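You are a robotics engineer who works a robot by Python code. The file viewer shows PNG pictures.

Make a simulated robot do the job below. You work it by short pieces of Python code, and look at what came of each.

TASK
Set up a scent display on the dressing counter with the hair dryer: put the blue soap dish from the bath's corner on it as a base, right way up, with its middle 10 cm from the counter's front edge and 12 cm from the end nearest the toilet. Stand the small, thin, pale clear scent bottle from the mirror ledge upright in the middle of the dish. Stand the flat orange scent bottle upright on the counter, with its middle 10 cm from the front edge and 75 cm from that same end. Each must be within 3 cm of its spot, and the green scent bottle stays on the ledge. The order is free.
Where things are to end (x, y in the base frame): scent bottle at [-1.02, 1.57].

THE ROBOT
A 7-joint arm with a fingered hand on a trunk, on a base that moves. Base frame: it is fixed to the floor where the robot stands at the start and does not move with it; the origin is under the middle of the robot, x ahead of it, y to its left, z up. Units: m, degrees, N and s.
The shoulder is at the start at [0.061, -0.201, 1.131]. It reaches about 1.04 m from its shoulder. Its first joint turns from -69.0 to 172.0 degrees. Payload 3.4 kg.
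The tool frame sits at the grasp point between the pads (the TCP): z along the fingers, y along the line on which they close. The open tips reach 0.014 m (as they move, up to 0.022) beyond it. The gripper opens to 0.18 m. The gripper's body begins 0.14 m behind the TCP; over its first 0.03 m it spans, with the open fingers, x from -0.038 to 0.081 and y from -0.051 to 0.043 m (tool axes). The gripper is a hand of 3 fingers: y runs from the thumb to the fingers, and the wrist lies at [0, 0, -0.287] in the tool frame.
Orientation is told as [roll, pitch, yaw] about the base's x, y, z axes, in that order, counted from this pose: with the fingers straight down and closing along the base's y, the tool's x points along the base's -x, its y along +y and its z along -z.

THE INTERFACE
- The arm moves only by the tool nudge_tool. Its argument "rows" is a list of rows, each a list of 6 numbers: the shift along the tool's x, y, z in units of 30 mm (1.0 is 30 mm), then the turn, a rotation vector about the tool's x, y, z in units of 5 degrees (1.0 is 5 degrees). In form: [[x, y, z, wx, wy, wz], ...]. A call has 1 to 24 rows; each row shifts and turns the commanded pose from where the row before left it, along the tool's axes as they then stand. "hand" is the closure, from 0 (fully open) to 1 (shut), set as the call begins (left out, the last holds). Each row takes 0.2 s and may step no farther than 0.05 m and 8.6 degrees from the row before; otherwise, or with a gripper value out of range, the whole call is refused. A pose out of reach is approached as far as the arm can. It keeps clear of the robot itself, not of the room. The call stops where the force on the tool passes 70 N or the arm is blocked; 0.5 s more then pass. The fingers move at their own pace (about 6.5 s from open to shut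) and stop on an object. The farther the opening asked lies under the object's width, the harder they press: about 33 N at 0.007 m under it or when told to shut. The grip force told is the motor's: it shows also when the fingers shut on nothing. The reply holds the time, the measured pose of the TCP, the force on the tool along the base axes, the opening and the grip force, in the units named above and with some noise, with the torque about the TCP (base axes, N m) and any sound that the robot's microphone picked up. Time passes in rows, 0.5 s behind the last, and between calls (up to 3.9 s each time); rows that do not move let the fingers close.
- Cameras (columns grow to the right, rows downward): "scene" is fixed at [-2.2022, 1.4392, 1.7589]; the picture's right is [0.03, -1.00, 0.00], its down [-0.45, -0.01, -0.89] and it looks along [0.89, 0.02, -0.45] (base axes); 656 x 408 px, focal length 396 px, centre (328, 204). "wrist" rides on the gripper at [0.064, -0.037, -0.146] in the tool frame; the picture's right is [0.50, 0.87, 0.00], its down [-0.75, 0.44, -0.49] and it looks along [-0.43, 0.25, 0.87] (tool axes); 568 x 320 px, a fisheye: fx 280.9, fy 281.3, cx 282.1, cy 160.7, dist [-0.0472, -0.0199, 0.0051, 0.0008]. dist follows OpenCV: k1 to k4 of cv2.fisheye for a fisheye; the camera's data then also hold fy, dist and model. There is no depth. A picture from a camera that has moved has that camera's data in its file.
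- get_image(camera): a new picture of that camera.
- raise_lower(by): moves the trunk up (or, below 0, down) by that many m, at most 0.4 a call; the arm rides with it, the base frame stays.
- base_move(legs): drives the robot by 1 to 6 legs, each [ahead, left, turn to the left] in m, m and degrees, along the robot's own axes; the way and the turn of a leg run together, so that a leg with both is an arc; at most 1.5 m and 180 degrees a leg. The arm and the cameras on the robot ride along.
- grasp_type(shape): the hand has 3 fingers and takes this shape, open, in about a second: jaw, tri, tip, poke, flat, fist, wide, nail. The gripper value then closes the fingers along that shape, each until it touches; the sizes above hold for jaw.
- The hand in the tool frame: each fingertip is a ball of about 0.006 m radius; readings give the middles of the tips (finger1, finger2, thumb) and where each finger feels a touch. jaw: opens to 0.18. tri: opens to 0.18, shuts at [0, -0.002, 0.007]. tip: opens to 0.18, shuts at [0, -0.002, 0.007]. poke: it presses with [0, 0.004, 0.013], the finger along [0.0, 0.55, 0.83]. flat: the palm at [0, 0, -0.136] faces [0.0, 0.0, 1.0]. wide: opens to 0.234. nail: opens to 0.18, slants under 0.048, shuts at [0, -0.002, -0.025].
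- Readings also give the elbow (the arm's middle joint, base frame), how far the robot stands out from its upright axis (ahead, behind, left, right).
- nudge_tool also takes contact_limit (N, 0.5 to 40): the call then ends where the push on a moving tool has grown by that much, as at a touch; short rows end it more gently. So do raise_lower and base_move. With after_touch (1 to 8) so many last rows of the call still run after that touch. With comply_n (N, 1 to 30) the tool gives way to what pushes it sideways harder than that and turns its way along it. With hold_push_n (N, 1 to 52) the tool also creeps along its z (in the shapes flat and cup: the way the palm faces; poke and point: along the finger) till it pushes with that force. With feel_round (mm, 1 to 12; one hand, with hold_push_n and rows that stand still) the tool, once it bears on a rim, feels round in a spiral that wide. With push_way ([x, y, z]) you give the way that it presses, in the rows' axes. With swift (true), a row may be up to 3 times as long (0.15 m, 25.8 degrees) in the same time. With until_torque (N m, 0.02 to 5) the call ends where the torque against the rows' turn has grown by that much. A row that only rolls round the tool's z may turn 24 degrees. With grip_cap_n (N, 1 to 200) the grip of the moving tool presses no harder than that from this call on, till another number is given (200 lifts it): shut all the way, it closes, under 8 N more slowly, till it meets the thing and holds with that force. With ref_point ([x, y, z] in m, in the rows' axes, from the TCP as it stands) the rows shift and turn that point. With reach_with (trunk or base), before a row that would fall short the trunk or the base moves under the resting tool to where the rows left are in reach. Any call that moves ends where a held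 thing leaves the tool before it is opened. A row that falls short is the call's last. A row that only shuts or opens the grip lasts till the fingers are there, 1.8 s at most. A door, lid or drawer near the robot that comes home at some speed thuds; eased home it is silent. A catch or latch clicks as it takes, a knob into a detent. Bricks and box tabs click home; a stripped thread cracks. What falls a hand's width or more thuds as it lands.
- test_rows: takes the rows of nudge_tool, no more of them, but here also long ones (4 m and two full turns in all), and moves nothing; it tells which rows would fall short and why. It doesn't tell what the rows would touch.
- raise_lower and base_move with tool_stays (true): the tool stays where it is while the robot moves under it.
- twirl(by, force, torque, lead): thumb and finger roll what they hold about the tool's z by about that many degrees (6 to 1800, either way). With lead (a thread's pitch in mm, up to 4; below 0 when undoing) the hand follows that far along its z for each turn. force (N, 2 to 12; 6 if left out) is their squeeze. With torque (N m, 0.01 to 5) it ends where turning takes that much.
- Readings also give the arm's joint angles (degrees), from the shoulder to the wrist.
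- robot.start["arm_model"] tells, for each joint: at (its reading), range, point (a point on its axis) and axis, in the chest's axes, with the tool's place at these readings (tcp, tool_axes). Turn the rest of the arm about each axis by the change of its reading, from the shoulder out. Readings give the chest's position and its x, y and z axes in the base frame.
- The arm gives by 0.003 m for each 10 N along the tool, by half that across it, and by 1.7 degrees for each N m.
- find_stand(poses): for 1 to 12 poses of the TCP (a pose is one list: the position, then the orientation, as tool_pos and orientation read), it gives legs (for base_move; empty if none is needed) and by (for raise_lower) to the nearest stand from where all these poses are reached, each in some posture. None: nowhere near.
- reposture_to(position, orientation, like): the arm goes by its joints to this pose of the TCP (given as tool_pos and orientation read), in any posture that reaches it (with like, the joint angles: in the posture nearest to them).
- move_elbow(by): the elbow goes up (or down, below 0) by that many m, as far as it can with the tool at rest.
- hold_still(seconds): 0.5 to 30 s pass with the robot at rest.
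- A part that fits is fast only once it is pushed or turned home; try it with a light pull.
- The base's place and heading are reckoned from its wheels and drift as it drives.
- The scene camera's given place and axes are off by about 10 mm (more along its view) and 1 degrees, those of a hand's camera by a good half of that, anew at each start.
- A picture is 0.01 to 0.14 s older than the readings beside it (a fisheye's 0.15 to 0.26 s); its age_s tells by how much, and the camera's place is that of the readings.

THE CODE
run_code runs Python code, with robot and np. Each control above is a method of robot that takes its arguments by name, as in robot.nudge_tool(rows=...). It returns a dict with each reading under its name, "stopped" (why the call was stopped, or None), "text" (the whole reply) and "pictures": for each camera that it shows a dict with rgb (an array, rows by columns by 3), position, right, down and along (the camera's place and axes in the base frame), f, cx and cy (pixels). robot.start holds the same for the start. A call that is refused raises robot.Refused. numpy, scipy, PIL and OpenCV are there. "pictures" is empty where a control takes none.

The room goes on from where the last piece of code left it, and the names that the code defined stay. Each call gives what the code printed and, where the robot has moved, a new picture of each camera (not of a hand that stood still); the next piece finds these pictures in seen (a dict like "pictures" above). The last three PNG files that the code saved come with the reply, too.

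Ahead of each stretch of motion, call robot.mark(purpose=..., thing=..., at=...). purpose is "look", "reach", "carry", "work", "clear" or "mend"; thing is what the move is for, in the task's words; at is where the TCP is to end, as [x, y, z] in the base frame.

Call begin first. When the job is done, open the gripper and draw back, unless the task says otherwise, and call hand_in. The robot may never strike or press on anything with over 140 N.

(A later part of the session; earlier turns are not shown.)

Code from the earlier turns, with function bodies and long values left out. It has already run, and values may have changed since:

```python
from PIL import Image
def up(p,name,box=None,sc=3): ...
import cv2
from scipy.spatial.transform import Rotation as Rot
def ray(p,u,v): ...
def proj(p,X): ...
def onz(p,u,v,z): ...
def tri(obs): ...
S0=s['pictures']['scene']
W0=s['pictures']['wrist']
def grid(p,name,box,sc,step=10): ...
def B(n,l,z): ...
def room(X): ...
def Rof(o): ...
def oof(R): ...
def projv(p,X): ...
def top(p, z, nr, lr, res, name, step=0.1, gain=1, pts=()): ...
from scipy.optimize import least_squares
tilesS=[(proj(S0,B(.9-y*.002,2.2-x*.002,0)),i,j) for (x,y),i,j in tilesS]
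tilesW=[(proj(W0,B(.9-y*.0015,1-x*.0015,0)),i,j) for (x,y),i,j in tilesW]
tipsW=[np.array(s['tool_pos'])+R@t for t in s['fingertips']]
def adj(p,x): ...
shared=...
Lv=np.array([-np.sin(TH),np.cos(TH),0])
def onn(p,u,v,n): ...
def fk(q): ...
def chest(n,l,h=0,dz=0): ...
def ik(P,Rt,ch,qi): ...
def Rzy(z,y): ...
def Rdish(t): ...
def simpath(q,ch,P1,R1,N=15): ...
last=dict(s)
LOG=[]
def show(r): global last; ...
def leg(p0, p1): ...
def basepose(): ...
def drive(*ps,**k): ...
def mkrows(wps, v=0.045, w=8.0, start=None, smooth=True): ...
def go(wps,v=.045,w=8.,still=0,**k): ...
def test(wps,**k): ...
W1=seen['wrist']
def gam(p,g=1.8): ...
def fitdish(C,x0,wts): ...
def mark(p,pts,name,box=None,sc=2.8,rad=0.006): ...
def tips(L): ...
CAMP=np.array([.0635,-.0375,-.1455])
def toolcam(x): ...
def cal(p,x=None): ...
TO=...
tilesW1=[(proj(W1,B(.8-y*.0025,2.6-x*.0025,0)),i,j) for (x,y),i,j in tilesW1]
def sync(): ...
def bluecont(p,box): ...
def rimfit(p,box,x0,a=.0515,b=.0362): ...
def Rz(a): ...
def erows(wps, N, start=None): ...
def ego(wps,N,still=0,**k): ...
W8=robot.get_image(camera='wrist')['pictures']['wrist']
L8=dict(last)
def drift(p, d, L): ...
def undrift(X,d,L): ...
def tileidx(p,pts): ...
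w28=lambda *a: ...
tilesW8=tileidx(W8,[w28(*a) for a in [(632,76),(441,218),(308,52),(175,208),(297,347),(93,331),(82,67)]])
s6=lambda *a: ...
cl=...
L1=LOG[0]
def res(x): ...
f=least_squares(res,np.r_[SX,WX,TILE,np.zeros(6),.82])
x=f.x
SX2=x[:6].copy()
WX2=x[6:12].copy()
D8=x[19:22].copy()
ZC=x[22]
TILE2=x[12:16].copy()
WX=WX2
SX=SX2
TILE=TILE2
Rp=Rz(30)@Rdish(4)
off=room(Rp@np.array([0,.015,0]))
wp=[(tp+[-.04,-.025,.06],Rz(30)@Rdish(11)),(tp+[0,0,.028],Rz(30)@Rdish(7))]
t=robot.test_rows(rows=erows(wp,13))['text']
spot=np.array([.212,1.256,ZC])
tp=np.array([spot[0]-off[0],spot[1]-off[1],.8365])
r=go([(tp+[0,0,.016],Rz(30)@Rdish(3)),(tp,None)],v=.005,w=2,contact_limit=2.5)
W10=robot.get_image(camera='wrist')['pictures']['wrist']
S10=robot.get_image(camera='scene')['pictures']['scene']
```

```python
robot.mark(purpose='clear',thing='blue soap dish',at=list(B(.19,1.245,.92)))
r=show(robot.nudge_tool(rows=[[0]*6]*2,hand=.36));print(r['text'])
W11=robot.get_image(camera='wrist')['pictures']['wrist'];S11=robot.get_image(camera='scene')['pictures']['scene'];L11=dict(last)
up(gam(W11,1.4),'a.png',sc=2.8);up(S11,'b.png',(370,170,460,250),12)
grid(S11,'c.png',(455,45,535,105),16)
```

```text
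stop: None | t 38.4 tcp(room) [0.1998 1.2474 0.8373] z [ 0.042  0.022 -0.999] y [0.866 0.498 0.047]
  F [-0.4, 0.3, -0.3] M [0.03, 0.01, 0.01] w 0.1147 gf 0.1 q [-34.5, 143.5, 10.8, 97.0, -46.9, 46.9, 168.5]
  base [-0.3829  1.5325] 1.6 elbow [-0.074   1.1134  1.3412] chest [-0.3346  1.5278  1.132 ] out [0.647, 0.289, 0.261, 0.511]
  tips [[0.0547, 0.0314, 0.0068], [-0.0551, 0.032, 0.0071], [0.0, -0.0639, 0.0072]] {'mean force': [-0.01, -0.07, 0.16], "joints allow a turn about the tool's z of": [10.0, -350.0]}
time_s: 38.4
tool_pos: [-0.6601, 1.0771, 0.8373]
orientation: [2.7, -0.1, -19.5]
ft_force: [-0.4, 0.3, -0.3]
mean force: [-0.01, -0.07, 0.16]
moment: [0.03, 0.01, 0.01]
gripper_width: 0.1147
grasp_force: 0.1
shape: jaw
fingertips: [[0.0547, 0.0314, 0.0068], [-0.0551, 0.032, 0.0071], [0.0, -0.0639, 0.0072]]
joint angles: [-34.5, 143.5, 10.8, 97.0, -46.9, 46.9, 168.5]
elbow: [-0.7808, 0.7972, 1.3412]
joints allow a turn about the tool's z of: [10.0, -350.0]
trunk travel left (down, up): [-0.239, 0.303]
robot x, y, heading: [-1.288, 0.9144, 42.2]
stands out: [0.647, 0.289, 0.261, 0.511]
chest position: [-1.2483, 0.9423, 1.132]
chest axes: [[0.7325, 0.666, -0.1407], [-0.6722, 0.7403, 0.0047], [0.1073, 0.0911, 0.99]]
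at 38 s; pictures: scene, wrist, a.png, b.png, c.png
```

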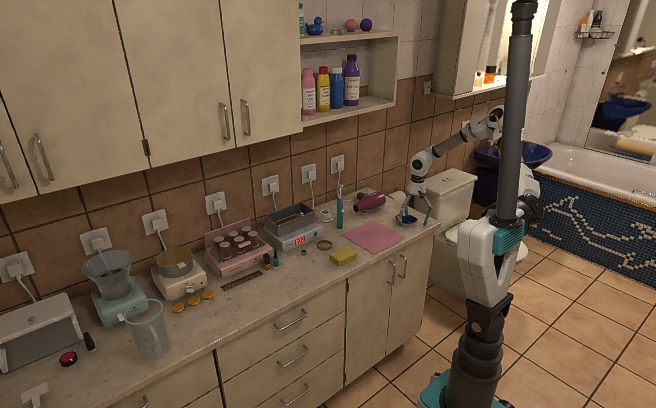

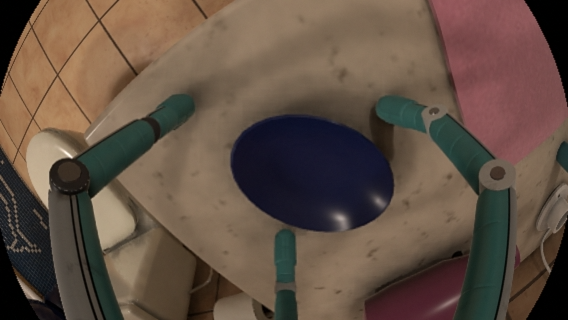

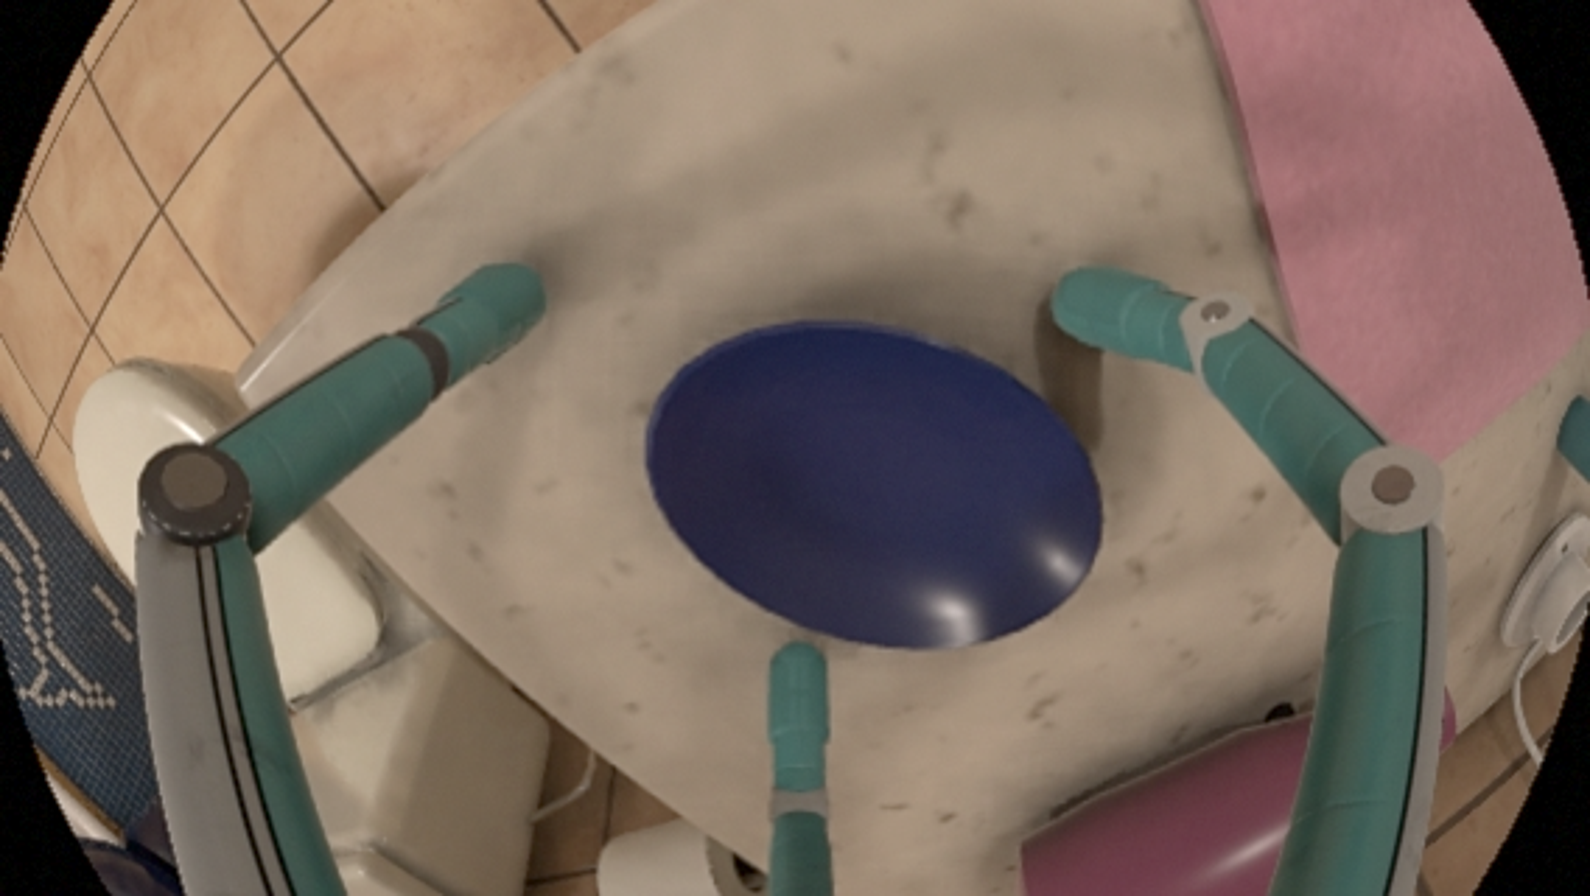

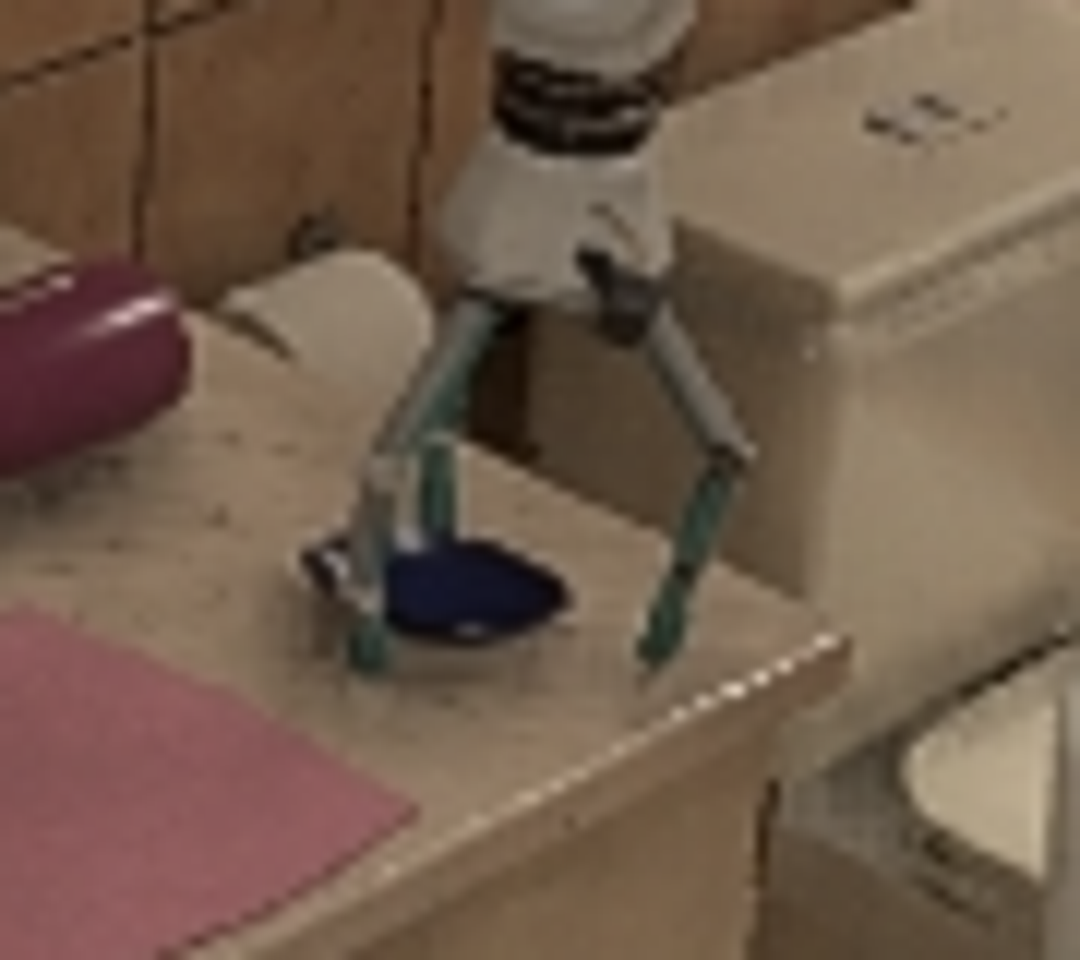

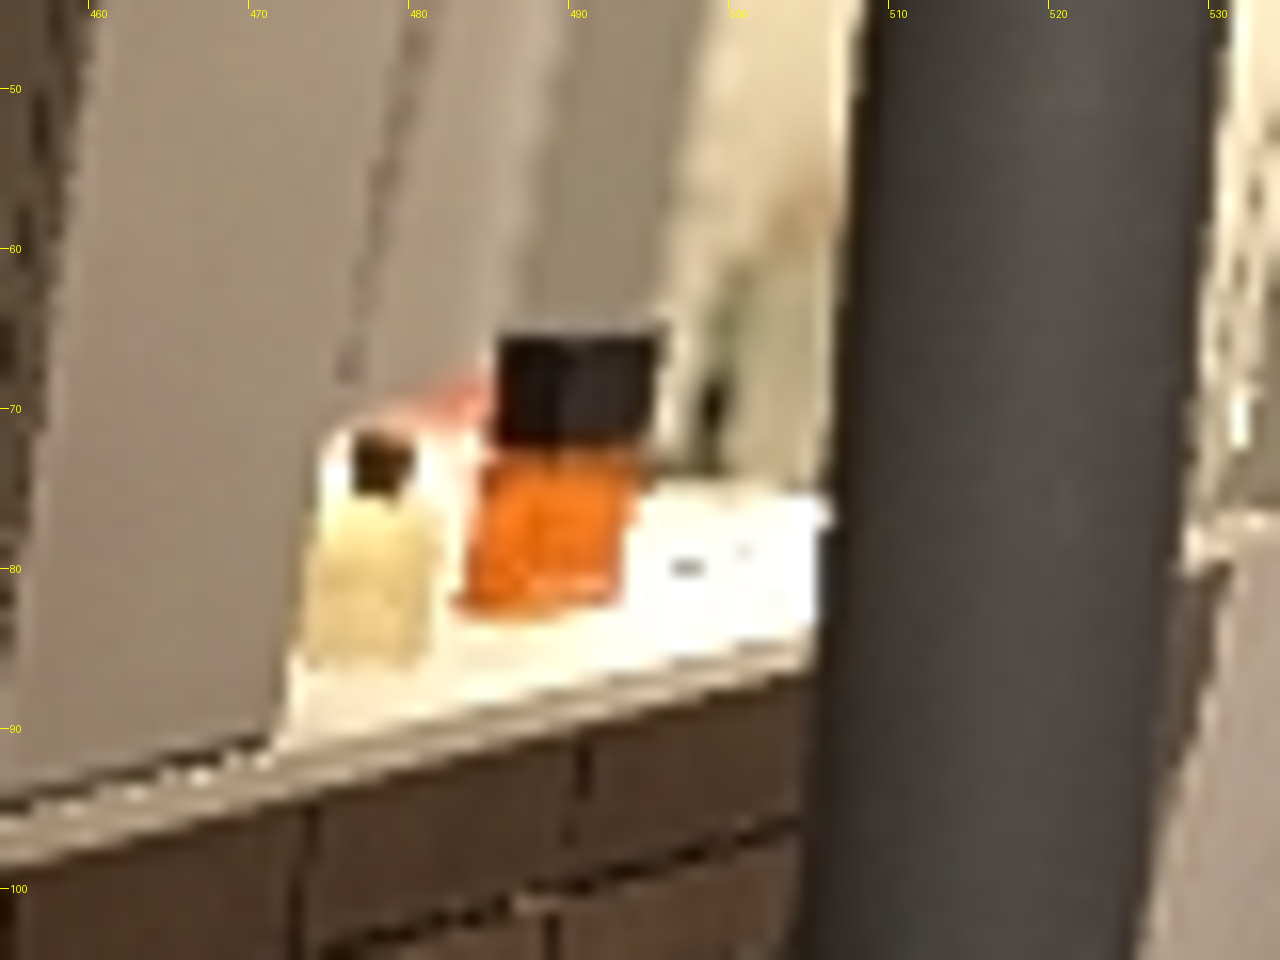

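```python
c11=bluecont(W11,(220,105,405,240))
for z in(.836,.84,.844,.848):
    X=np.array([room(onz(cal(W11),u,v,z)) for u,v in c11])[:,:2]
    e=cv2.fitEllipse((X*1000).astype('f4'));print(z,np.round(e[0],1),np.round(e[1],1),round(e[2]))
print('corner',room(onz(cal(W11),*w28(236,385),ZC-.002)))
S=adj(S0,SX)
a=onn(S,420+62/6,556/6,.64);print('ledge back-left',a);ZL=a[2]
for nm,(u,v) in dict(fl=(453.3,95.8),cabR=(471.8,90.5),pale=(477.2,85.5),orange=(488,82)).items(): print(nm,room(onz(S,u,v,ZL)))
print('pale top',onn(S,478.3,71.5,.58),'orange top',onn(S,490.7,65.3,.59),'img top',onn(S,500,0,.55))
def Rb(t,yaw=0): return Rz(yaw)@Rot.from_rotvec(-Lv*np.radians(t)).as_matrix()@Rz(120)@Rdish(0)
print(room(Rb(15)[:,2]),room(Rb(0)@[.866,.5,0]),room(Rb(0)@CAMP))
qn=np.array(last['joint angles'])
for h in (30,45):
  for dz in (.1,.2,.3):
    print('h',h,'dz',dz);ch=chest(-.12,0,h,dz)
    q=simpath(qn,ch,B(.40,.15,1.40),Rb(20));q=simpath(q,ch,B(.585,.26,1.35),Rb(12));q=simpath(q,ch,B(.585,.13,1.39),Rb(10))
up(S11,'a.png',(490,0,560,50),10)
```

```text
0.836 [ 218.4 1256.4] [ 73.8 102.2] 122
0.84 [ 215.5 1257.2] [71.5 99. ] 122
0.844 [ 212.7 1257.9] [69.3 95.9] 122
0.848 [ 209.8 1258.7] [67.  92.7] 122
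corner [0.1177 1.1336 0.8197]
ledge back-left [0.64   0.6352 1.2624]
fl [0.512  0.6017 1.2624]
cabR [0.5246 0.4046 1.2624]
pale [0.5842 0.2541 1.2624]
orange [0.6019 0.1042 1.2624]
pale top [0.58   0.2759 1.3467] orange top [0.59   0.1302 1.3667] img top [0.55   0.2309 1.7231]
[ 0.2588 -0.     -0.9659] [-1.  0.  0.] [-0.0362 -0.0642  0.1455]
h 30 dz 0.1
[-32. 147.  87.  79. -72. 113. 135.] 21.5 [ 0.3151 -0.1913  1.4899]
[-48. 147.  88.  62. -81.  98. 119.] 99.5 [ 0.3688 -0.1603  1.4204]
[-43. 147.  88.  51. -84. 113. 108.] 45.3 [ 0.354  -0.1689  1.4437]
h 30 dz 0.2
[-27. 147.  69.  91. -65.  98. 140.] 0.0 [ 0.3025 -0.2007  1.6012]
[-56. 147.  89.  66. -85.  96. 122.] 71.0 [ 0.3883 -0.149   1.4815]
[-51. 147.  89.  55. -86. 111. 111.] 7.3 [ 0.3767 -0.1557  1.5061]
h 30 dz 0.3
[-25. 147.  56. 103. -65.  83. 145.] 0.0 [ 0.2994 -0.2058  1.7031]
[-64. 147.  90.  69. -90.  92. 125.] 50.6 [ 0.4044 -0.1397  1.5359]
[-59. 142.  89.  66. -87. 104. 117.] 0.0 [ 0.3959 -0.1778  1.5579]
h 45 dz 0.1
[  0. 147.  38.  85. -52. 101. 129.] 0.0 [ 0.2506 -0.1863  1.5579]
[-46. 147.  89.  44. -92. 115. 113.] 17.6 [ 0.3892 -0.0328  1.4295]
[-27. 141.  57.  45. -72. 115. 103.] 0.0 [ 0.3592 -0.1139  1.4802]
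h 45 dz 0.2
[  4. 147.  26. 101. -50.  85. 133.] 0.0 [ 0.2406 -0.2028  1.6586]
[-37. 147.  49.  56. -63.  95. 117.] 0.0 [ 0.3756 -0.0558  1.5558]
[-24. 133.  46.  66. -67. 102. 112.] 0.0 [ 0.3708 -0.1653  1.5568]
h 45 dz 0.3
[  2. 147.  20. 113. -55.  72. 141.] 0.0 [ 0.2542 -0.1948  1.7534]
[-35. 147.  33.  69. -55.  78. 120.] 0.0 [ 0.3755 -0.0639  1.6574]
[-20. 133.  28.  79. -61.  85. 115.] 0.0 [ 0.3644 -0.1839  1.6591]
at 38 s; pictures: a.png
```

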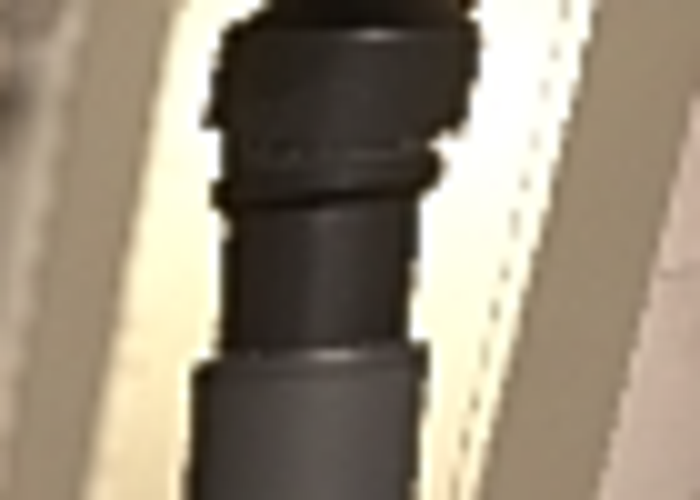

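```python
DISH=room(drift(B(.218,1.2565,.836),D8,L8));print('dish true',DISH)
from scipy.spatial import cKDTree
aa=np.linspace(-np.pi/2,np.pi/2,60)
OB=np.r_[np.c_[.22-.245*np.cos(aa)**.85,.465+.195*np.sin(aa)],np.c_[np.linspace(.22,.6,20),np.full(20,.27)],np.c_[np.linspace(.22,.6,20),np.full(20,.66)],np.c_[np.full(150,.12),np.linspace(1.1,2.8,150)],np.c_[np.linspace(-1.2,.6,150),np.full(150,-.49)]]
OB=OB[~np.isnan(OB).any(1)]
def clear(p,*ps):
    p=np.array(p,float)
    for q in ps:
        a,b,t=leg(p,q);o=[];mn=9
        for i in range(40):
            h=np.radians(p[2]+t/80);p=p+[(a*np.cos(h)-b*np.sin(h))/40,(a*np.sin(h)+b*np.cos(h))/40,t/40]
            h=np.radians(p[2]);X=(OB-p[:2])@np.array([[np.cos(h),-np.sin(h)],[np.sin(h),np.cos(h)]])
            o.append(np.linalg.norm(np.maximum(np.abs(X)-[.285,.235],0),axis=1).min());mn=min(mn,p[0])
        print(np.round(o[::3],2),round(min(o),3),'min n',round(mn,2))
def truepose(d): return basepose()+[d[0],d[1],np.degrees(d[2])]
tp0=truepose(D8);print(tp0)
clear(tp0,(-.14,-.02,55))
clear(tp0,(-.34,.12,50),(-.14,-.02,55))
clear(tp0,(-.42,.45,30),(-.14,-.02,55))
clear(tp0,(-.40,.25,25),(-.14,-.02,55))
clear(tp0,(-.40,.2,35),(-.14,-.02,55))
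ch=chest(-.14,-.02,55,.2)
q=simpath(qn,ch,B(.33,.16,1.42),Rb(25));q=simpath(q,ch,B(.585,.27,1.33),Rb(12));q=simpath(q,ch,B(.585,.13,1.38),Rb(10))
def rel(P,R_,frm,to):
    a=to[2]-frm[2];d=Rz(a)@np.r_[np.array(P[:2])-frm[:2],0];return np.r_[np.array(to[:2])+d[:2],P[2]],Rz(a)@R_
P,R_=rel((.33,.16,1.22),Rb(25),(-.14,-.02,55),basepose());print(P)
wp=[((.197,1.247,.885),None),(P,R_)]
print(robot.test_rows(rows=erows(wp,14))['text'])
```

```text
dish true [0.2573 1.2261 0.836 ]
[-0.3379  1.514   0.4599]
[0.18 0.2  0.21 0.24 0.27 0.21 0.13 0.06 0.   0.   0.   0.02 0.06 0.1 ] 0.0 min n -0.44
[0.18 0.21 0.23 0.26 0.29 0.29 0.23 0.17 0.12 0.08 0.06 0.06 0.08 0.12] 0.054 min n -0.49
[0.12 0.11 0.11 0.11 0.11 0.11 0.11 0.11 0.1  0.1  0.1  0.1  0.1  0.1 ] 0.1 min n -0.34
[0.18 0.19 0.21 0.22 0.24 0.26 0.28 0.24 0.19 0.14 0.1  0.07 0.05 0.04] 0.043 min n -0.45
[0.04 0.04 0.04 0.04 0.04 0.05 0.05 0.06 0.06 0.07 0.07 0.08 0.09 0.1 ] 0.04 min n -0.42
[0.18 0.19 0.2  0.22 0.25 0.27 0.2  0.15 0.1  0.07 0.07 0.08 0.11 0.13] 0.067 min n -0.44
[0.13 0.12 0.12 0.12 0.12 0.11 0.11 0.11 0.11 0.1  0.1  0.1  0.1  0.1 ] 0.1 min n -0.4
[0.18 0.2  0.22 0.24 0.27 0.28 0.22 0.16 0.12 0.09 0.07 0.09 0.11 0.14] 0.074 min n -0.47
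[0.14 0.13 0.13 0.13 0.12 0.12 0.12 0.11 0.11 0.11 0.11 0.1  0.1  0.1 ] 0.1 min n -0.39
[ 13. 147.  25. 107. -52.  90. 144.] 0.0 [ 0.2226 -0.1974  1.6622]
[-26. 145.  22.  60. -50.  86. 114.] 0.0 [ 0.35   -0.0409  1.5809]
[ -7. 133.  16.  68. -57.  94. 108.] 0.0 [ 0.3406 -0.1599  1.5844]
[0.0419 1.2625 1.22  ]
every row is in reach
fingertips at the last pose, as now bent (base frame): [[-0.843, 0.998, 1.186], [-0.747, 1.033, 1.226], [-0.771, 0.925, 1.226]]
at 38 s; pictures: scene, wrist
```

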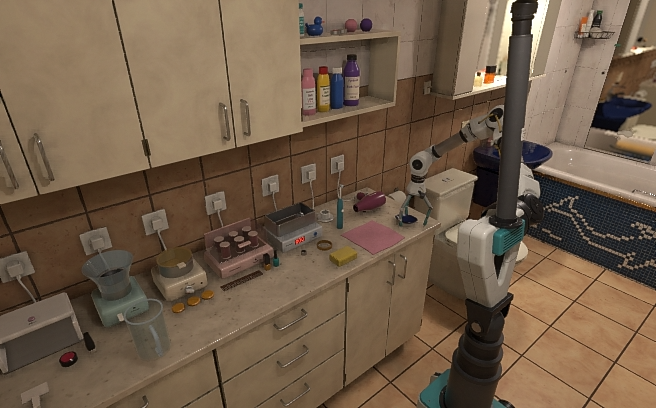

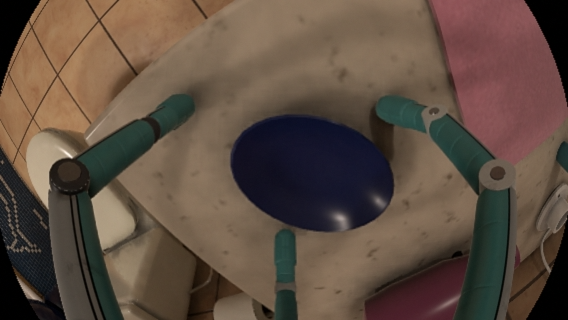

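```python
robot.mark(purpose='clear',thing='blue soap dish',at=list(B(*P)))
r=ego(wp,14)
W12=robot.get_image(camera='wrist')['pictures']['wrist'];L12=dict(last)
robot.mark(purpose='reach',thing='pale clear scent bottle',at=list(B(.585,.265,1.335)))
r=show(robot.raise_lower(by=.2));print(r['chest axes'],r['trunk travel left (down, up)'])
W13=robot.get_image(camera='wrist')['pictures']['wrist'];L13=dict(last)
top(drift(cal(W8),D8,L8),0,(-1.4,.4),(-.6,2.0),.002,'a.png',.2)
up(W12,'b.png',sc=2.8)
```

```text
stop: None | t 41.5 tcp(room) [0.0432 1.2617 1.2172] z [ 0.254 -0.338 -0.906] y [ 0.42   0.882 -0.211]
  F [-0.1, 0.4, 0.5] M [0.0, 0.04, -0.05] w 0.1146 gf 0.1 q [8.0, 141.4, 34.3, 107.3, -56.5, 96.3, 149.4]
  base [-0.3829  1.5325] 1.6 elbow [-0.2814  1.1069  1.4413] chest [-0.3372  1.5289  1.1326] out [0.492, 0.289, 0.261, 0.519]
  tips [[0.0547, 0.0314, 0.0068], [-0.0551, 0.032, 0.0071], [0.0, -0.0639, 0.0072]] {"joints allow a turn about the tool's z of": [20.0, -330.0]}
stop: the arm was blocked (head on something outside, behind, 2.17 m up); the commanded pose is now the measured one | t 44.7 tcp(room) [0.0423 1.2613 1.4155] z [ 0.257 -0.336 -0.906] y [ 0.421  0.883 -0.208]
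  F [0.0, -0.1, 0.1] M [0.0, 0.01, 0.03] w 0.1146 gf 0.0 q [-1.2, 147.1, 28.9, 102.5, -54.5, 90.6, 144.9]
  base [-0.3829  1.5325] 1.6 elbow [-0.3114  1.1376  1.6597] chest [-0.3768  1.5273  1.3274] out [0.492, 0.289, 0.261, 0.488]
  tips [[0.0547, 0.0314, 0.0068], [-0.0551, 0.032, 0.0071], [0.0, -0.0639, 0.0072]] {'the head leant on something, up to 47 N': '', 'stops so far': 1}
[[0.7403, 0.6722, -0.0083], [-0.6722, 0.7403, 0.0036], [0.0086, 0.0029, 1.0]] [-0.435, 0.108]
at 45 s; pictures: scene, wrist, a.png, b.png
```

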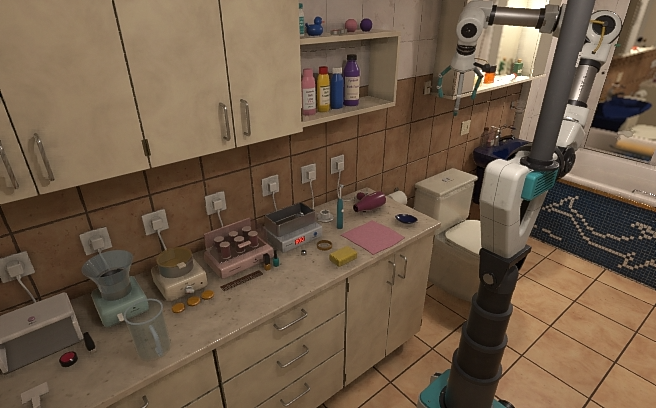

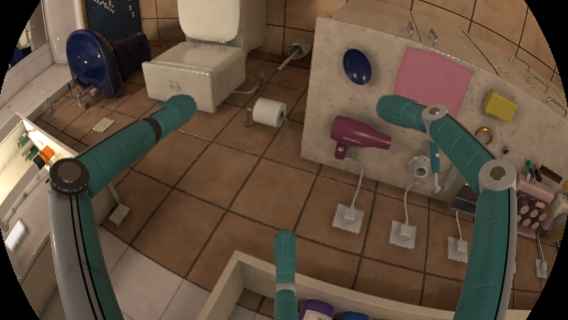

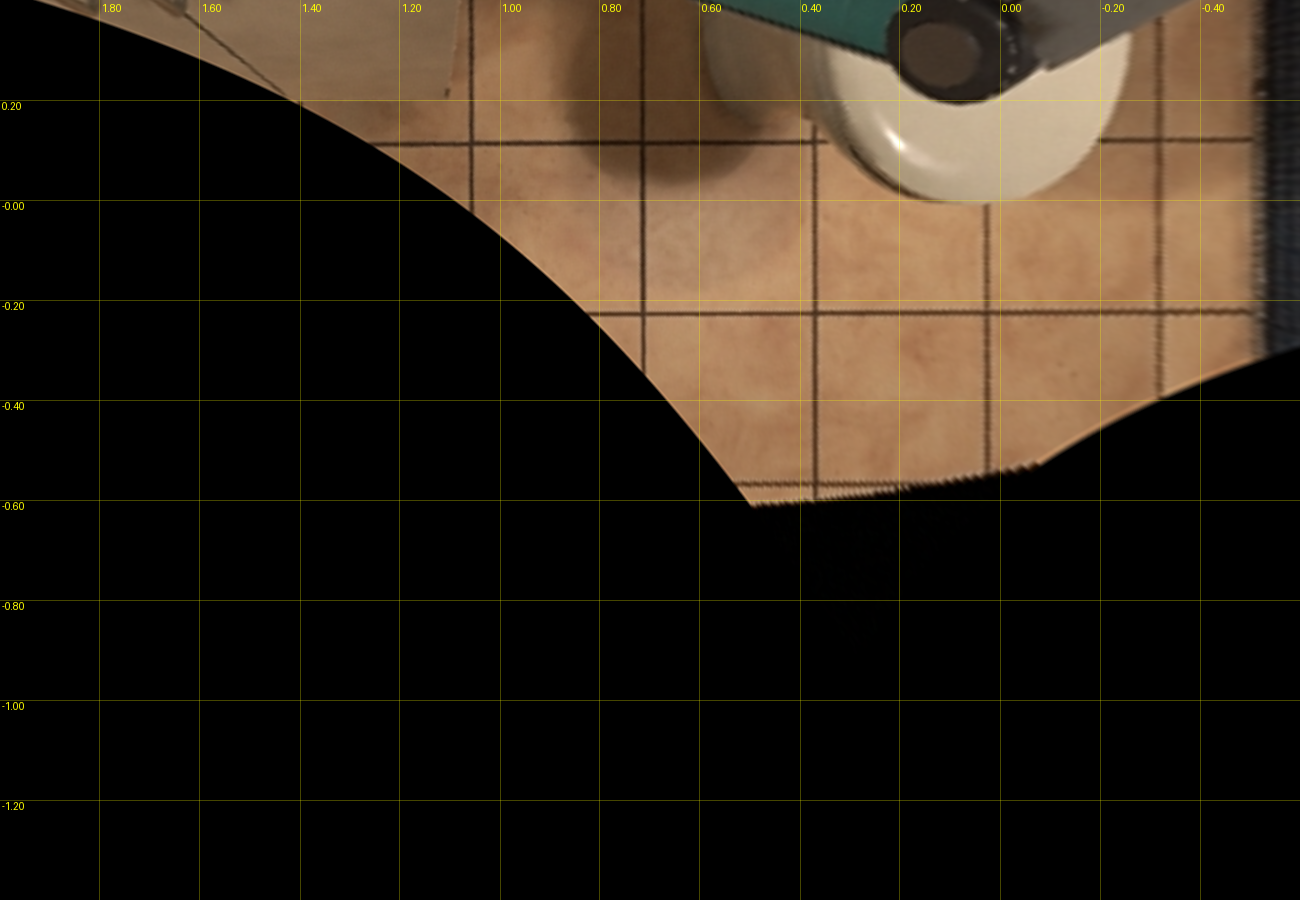

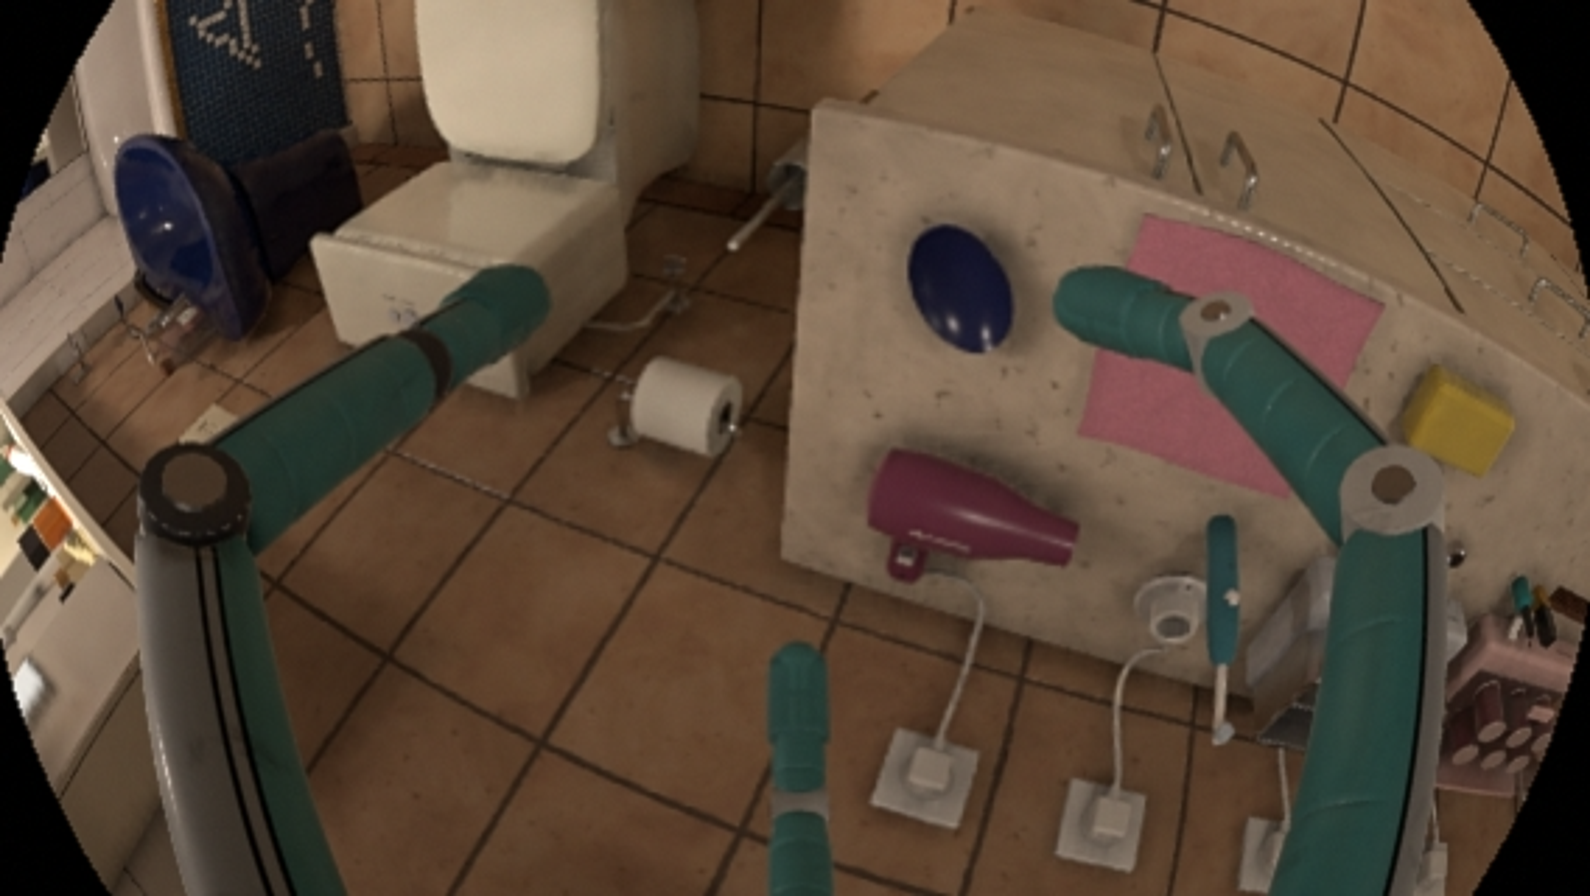

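```python
print(LOG[-1]['text'])
qn=np.array(L12['joint angles'])
for st in [(-.14,-.02,55),(-.12,-.02,70),(-.10,-.04,90)]:
  for dz in (0,.06):
    print(st,dz);ch=chest(*st,dz)
    q=simpath(qn,ch,B(.33,.16,1.36),Rb(30));q=simpath(q,ch,B(.585,.27,1.37),Rb(15));q=simpath(q,ch,B(.585,.27,1.33),Rb(15));q=simpath(q,ch,B(.585,.13,1.39),Rb(12))
grid(W13,'a.png',(0,100,90,270),7)
```

```text
time_s: 44.7
tool_pos: [-0.7887, 0.9852, 1.4155]
orientation: [-12.9, -21.6, 19.9]
ft_force: [0.0, -0.1, 0.1]
moment: [0.0, 0.01, 0.03]
gripper_width: 0.1146
grasp_force: 0.0
shape: jaw
fingertips: [[0.0547, 0.0314, 0.0068], [-0.0551, 0.032, 0.0071], [0.0, -0.0639, 0.0072]]
joint angles: [-1.2, 147.1, 28.9, 102.5, -54.5, 90.6, 144.9]
elbow: [-0.9767, 0.6611, 1.6597]
the head leant on something, up to 47 N
trunk travel left (down, up): [-0.435, 0.108]
robot x, y, heading: [-1.288, 0.9144, 42.2]
stands out: [0.492, 0.289, 0.261, 0.488]
chest position: [-1.28, 0.9144, 1.3274]
chest axes: [[0.7403, 0.6722, -0.0083], [-0.6722, 0.7403, 0.0036], [0.0086, 0.0029, 1.0]]
stops so far: 1
stopped: the arm was blocked (head on something outside, behind, 2.17 m up); the commanded pose is now the measured one
(-0.14, -0.02, 55) 0
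[  5. 147.  45.  85. -60. 112. 138.] 0.0 [ 0.2372 -0.1633  1.4645]
[-32. 147.  74.  31. -92. 115. 104.] 46.2 [ 0.3384 -0.0067  1.3856]
[-35. 147.  73.  32. -91. 115. 104.] 25.7 [0.3451 0.0026 1.3749]
[-15. 147.  28.  30. -60. 115.  91.] 21.9 [ 0.3082 -0.0728  1.4256]
(-0.14, -0.02, 55) 0.06
[ 10. 147.  36.  96. -57. 103. 142.] 0.0 [ 0.2287 -0.1848  1.5232]
[-36. 147.  73.  32. -91. 115. 105.] 15.8 [0.3486 0.0076 1.4288]
[-39. 146.  73.  34. -90. 114. 107.] 0.0 [0.3585 0.0109 1.415 ]
[-17. 141.  37.  38. -67. 115.  97.] 0.0 [ 0.3314 -0.088   1.4647]
(-0.12, -0.02, 70) 0
[ 23. 147.  25.  92. -57. 115. 140.] 0.0 [ 0.2547 -0.1565  1.4566]
[-15. 147.  20.  26. -61. 115.  97.] 5.6 [0.3311 0.0472 1.4213]
[-12. 143.  20.  38. -62. 111. 104.] 0.0 [0.3446 0.0176 1.4163]
[  4. 147.  -8.  36. -47. 115.  88.] 2.2 [ 0.3086 -0.0532  1.4479]
(-0.12, -0.02, 70) 0.06
[ 22. 139.  29. 103. -60. 114. 150.] 0.0 [ 0.2966 -0.1591  1.4906]
[-11. 140.  24.  44. -65. 110. 107.] 0.0 [0.3564 0.0025 1.4676]
[ -8. 135.  23.  53. -67. 106. 113.] 0.0 [ 0.371  -0.0213  1.4547]
[ 10. 135.   9.  52. -66. 115. 101.] 0.0 [ 0.3484 -0.1047  1.4676]
(-0.1, -0.04, 90) 0
[ 45. 147.   5. 101. -60. 115. 144.] 49.9 [ 0.3077 -0.1503  1.4083]
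[ 10. 142.  -9.  37. -61. 115.  99.] 0.0 [0.3414 0.0401 1.4321]
[ 17. 139. -11.  49. -63. 111. 106.] 0.0 [0.3554 0.0077 1.4207]
[ 29. 147. -27.  47. -58. 115.  92.] 16.6 [ 0.3223 -0.0672  1.4345]
(-0.1, -0.04, 90) 0.06
[ 46. 147.   3. 108. -58. 115. 149.] 14.4 [ 0.3087 -0.1528  1.466 ]
[ 20. 134.  -4.  54. -71. 113. 111.] 0.0 [ 0.3773 -0.0027  1.4592]
[ 25. 131.  -7.  62. -72. 110. 116.] 0.0 [ 0.3931 -0.0223  1.4393]
[ 37. 143. -24.  58. -64. 115.  99.] 0.0 [ 0.3434 -0.0995  1.466 ]
at 45 s; pictures: a.png
```

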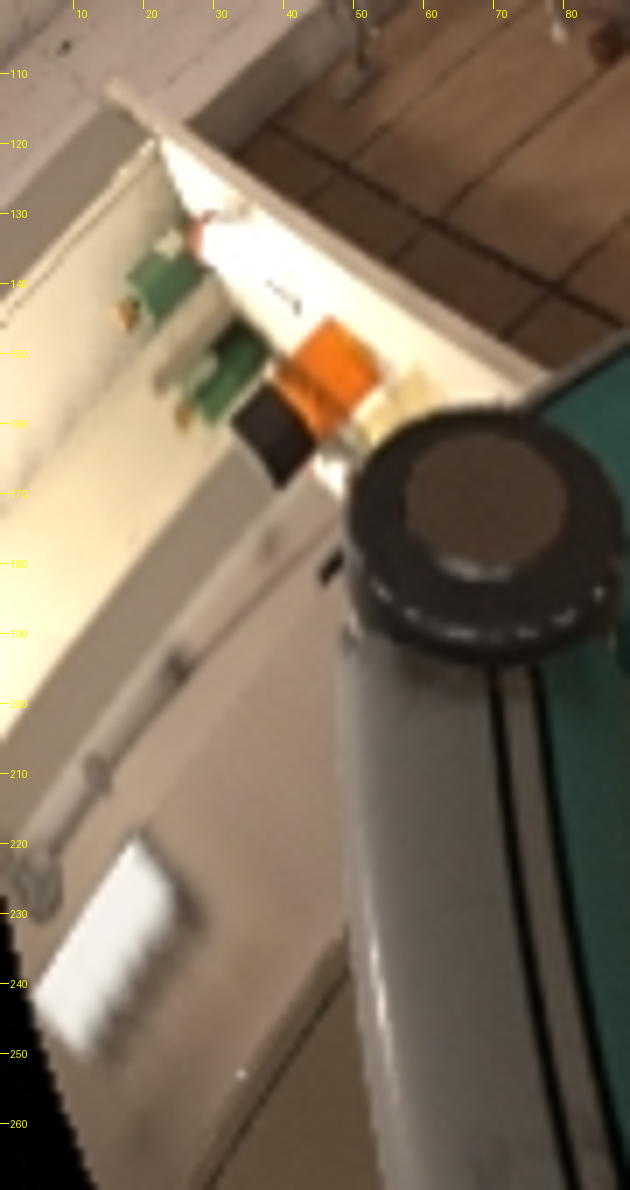

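```python
robot.mark(purpose='mend',thing='head clear of what is overhead',at=list(B(.042,1.261,1.27)))
r=show(robot.raise_lower(by=-.14));print(r['chest axes'],r['trunk travel left (down, up)'])
W14=robot.get_image(camera='wrist')['pictures']['wrist'];L14=dict(last)
def view(p,fw,name,fov=50,size=(1000,800),g=1,upv=(0,0,1)):
    # upright pinhole view from a fisheye picture, looking along fw (room axes)
    a=B(*fw);a/=np.linalg.norm(a);r_=np.cross(a,B(*upv));r_/=np.linalg.norm(r_);d=np.cross(a,r_)
    f=size[0]/2/np.tan(np.radians(fov/2));uu,vv=np.meshgrid(np.arange(size[0]),np.arange(size[1]))
    X=p['position']+a+((uu-size[0]/2)/f)[...,None]*r_+((vv-size[1]/2)/f)[...,None]*d
    u,v=projv(p,X);im=cv2.remap(p['rgb'],u.astype('f4'),v.astype('f4'),cv2.INTER_CUBIC)
    if g!=1: im=(255*(im/255.)**(1/g)).astype('u1')
    if name: Image.fromarray(im).save(name)
    return dict(rgb=im,position=p['position'],right=r_,down=d,along=a,f=f,cx=size[0]/2,cy=size[1]/2)
def look(p,T,name,**k): return view(p,np.array(T)-room(p['position']),name,**k)
V=[look(drift(cal(p),D8,L8),(.58,.25,1.33),n,fov=20) for p,n in((W12,'a.png'),(W13,'b.png'),(W14,'c.png'))]
```

```text
stop: None | t 47.0 tcp(room) [0.0414 1.2621 1.2768] z [ 0.26  -0.337 -0.905] y [ 0.422  0.883 -0.207]
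  F [-0.8, 0.2, 1.0] M [0.01, -0.02, 0.02] w 0.1146 gf 0.1 q [6.6, 147.1, 27.2, 105.3, -53.0, 90.5, 144.9]
  base [-0.3829  1.5325] 1.6 elbow [-0.3104  1.1364  1.5188] chest [-0.355   1.5269  1.1888] out [0.491, 0.289, 0.261, 0.488]
  tips [[0.0547, 0.0314, 0.0068], [-0.0551, 0.032, 0.0071], [0.0, -0.0639, 0.0072]] {'the head leant on something, up to 7 N': '', 'stops so far': 1}
[[0.7379, 0.6705, -0.0776], [-0.6723, 0.7403, 0.0041], [0.0602, 0.0491, 0.997]] [-0.295, 0.248]
at 47 s; pictures: scene, wrist, a.png, b.png, c.png
```

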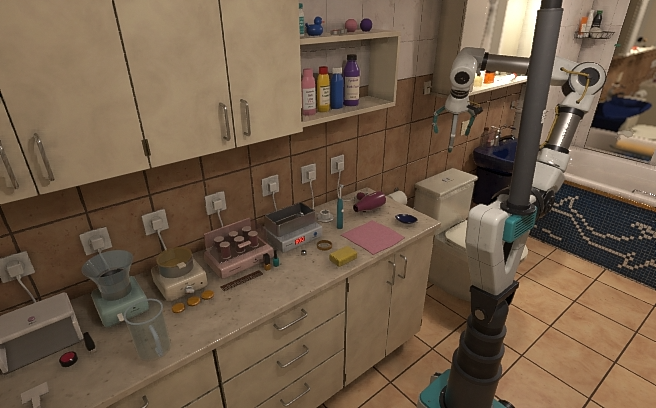

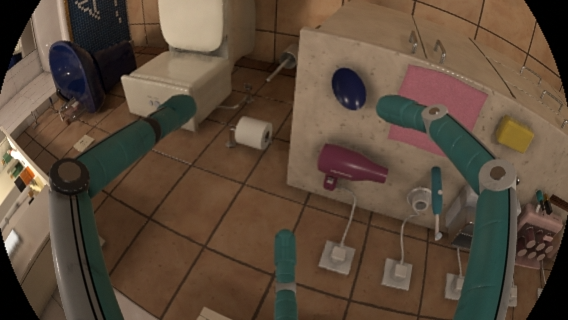

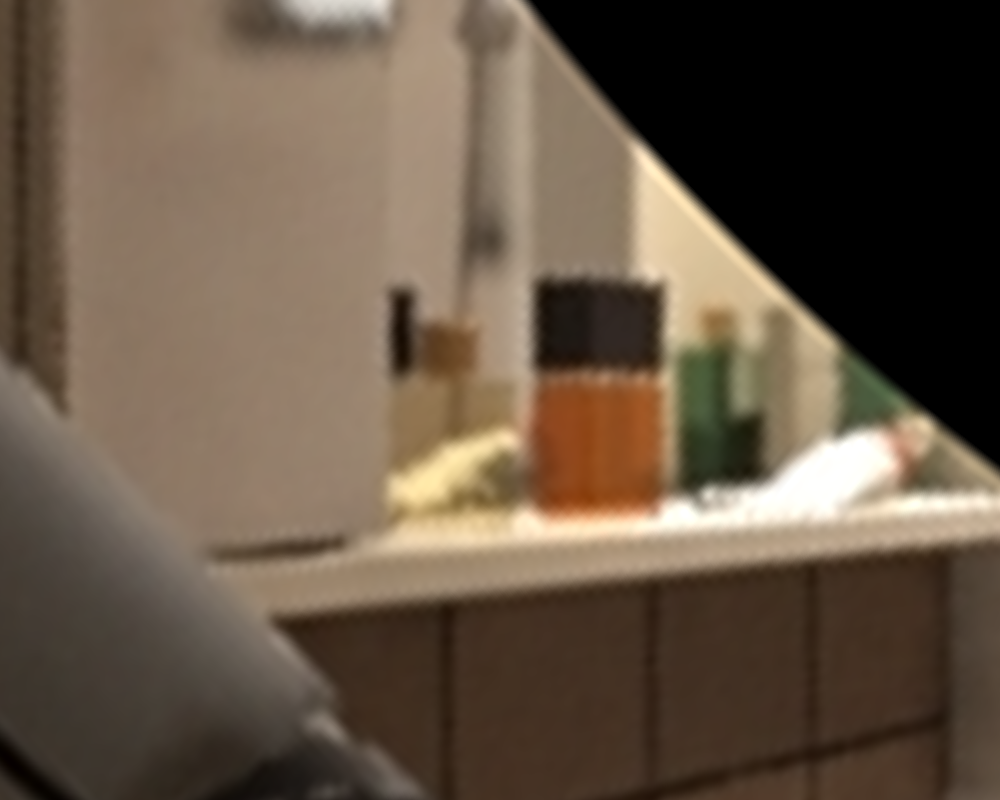

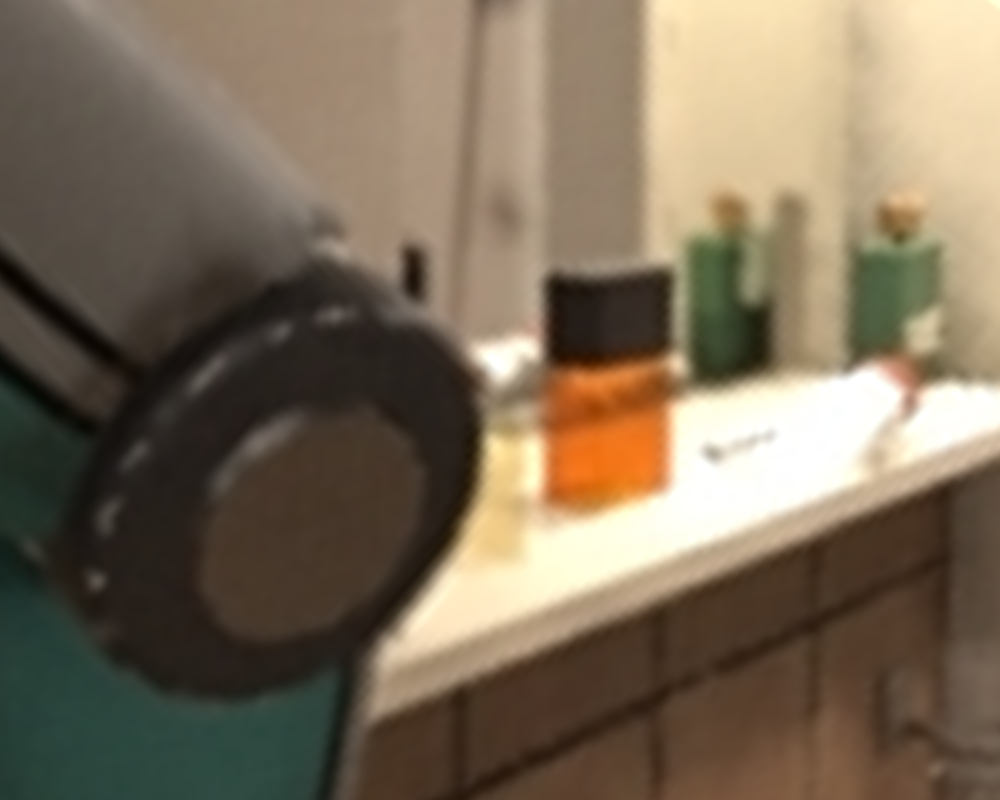

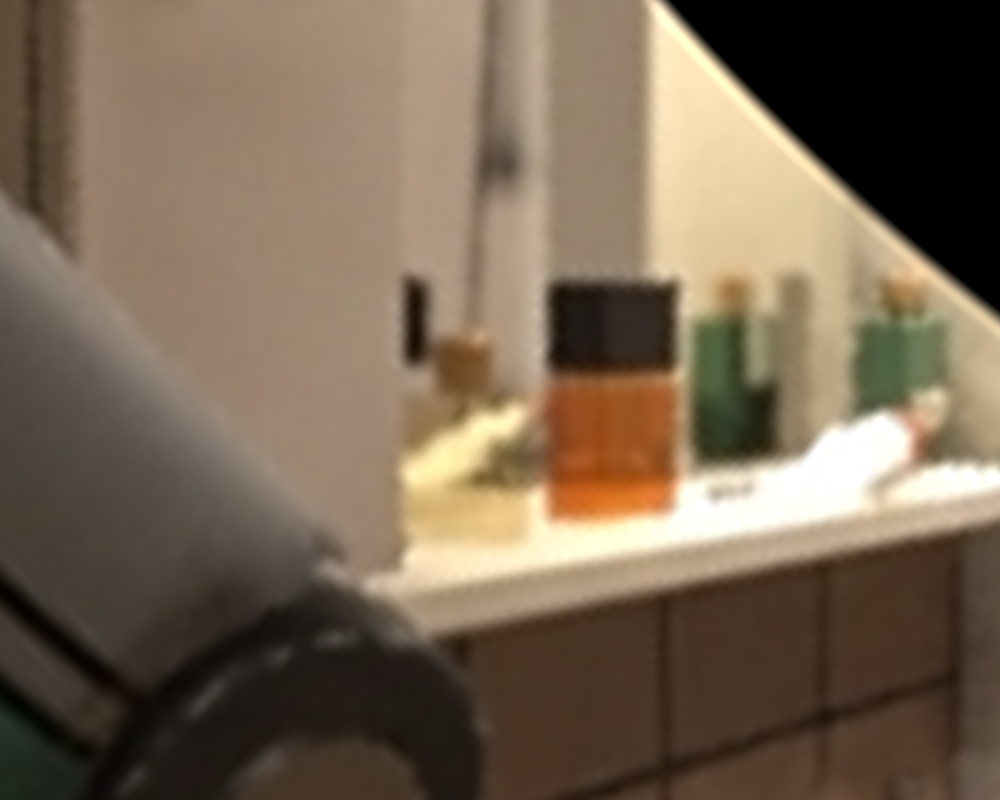

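```python
def tdrive(p,*ps,**k):
    L=[]
    for q in ps: L.append(leg(np.array(p,float),q));p=q
    print('legs',np.round(L,3).tolist());return show(robot.base_move(legs=L,**k))
clear(tp0,(-.40,.2,28),(-.125,-.02,70))
robot.mark(purpose='reach',thing='pale clear scent bottle',at=list(B(.585,.265,1.335)))
r=tdrive(tp0,(-.40,.2,28),(-.125,-.02,70))
W15=robot.get_image(camera='wrist')['pictures']['wrist'];S15=robot.get_image(camera='scene')['pictures']['scene'];L15=dict(last)
up(W15,'a.png',sc=2.8);mark(adj(S15,SX),tips(L15),'b.png',(420,0,656,330),4)
```

```text
[0.18 0.19 0.21 0.23 0.26 0.26 0.2  0.14 0.1  0.08 0.08 0.1  0.12 0.15] 0.073 min n -0.45
[0.15 0.15 0.14 0.14 0.13 0.13 0.13 0.12 0.11 0.11 0.1  0.1  0.09 0.08] 0.082 min n -0.4
legs [[-0.387, -1.271, 27.54], [0.015, -0.36, 42.0]]
stop: None | t 56.2 tcp(room) [0.2657 0.3128 1.2752] z [ 0.399  0.144 -0.906] y [-0.713  0.67  -0.207]
  F [0.2, 0.1, 0.4] M [0.01, 0.02, 0.0] w 0.1146 gf 0.1 q [6.5, 147.1, 27.1, 105.3, -53.0, 90.5, 144.9]
  base [-0.1195 -0.0082] 73.9 elbow [ 0.2783 -0.0594  1.5197] chest [-0.1091  0.0159  1.1886] out [0.492, 0.286, 0.257, 0.488]
  tips [[0.0547, 0.0314, 0.0068], [-0.0551, 0.032, 0.0071], [0.0, -0.0639, 0.0072]] {'stops so far': 1}
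at 56 s; pictures: scene, wrist, a.png, b.png
```

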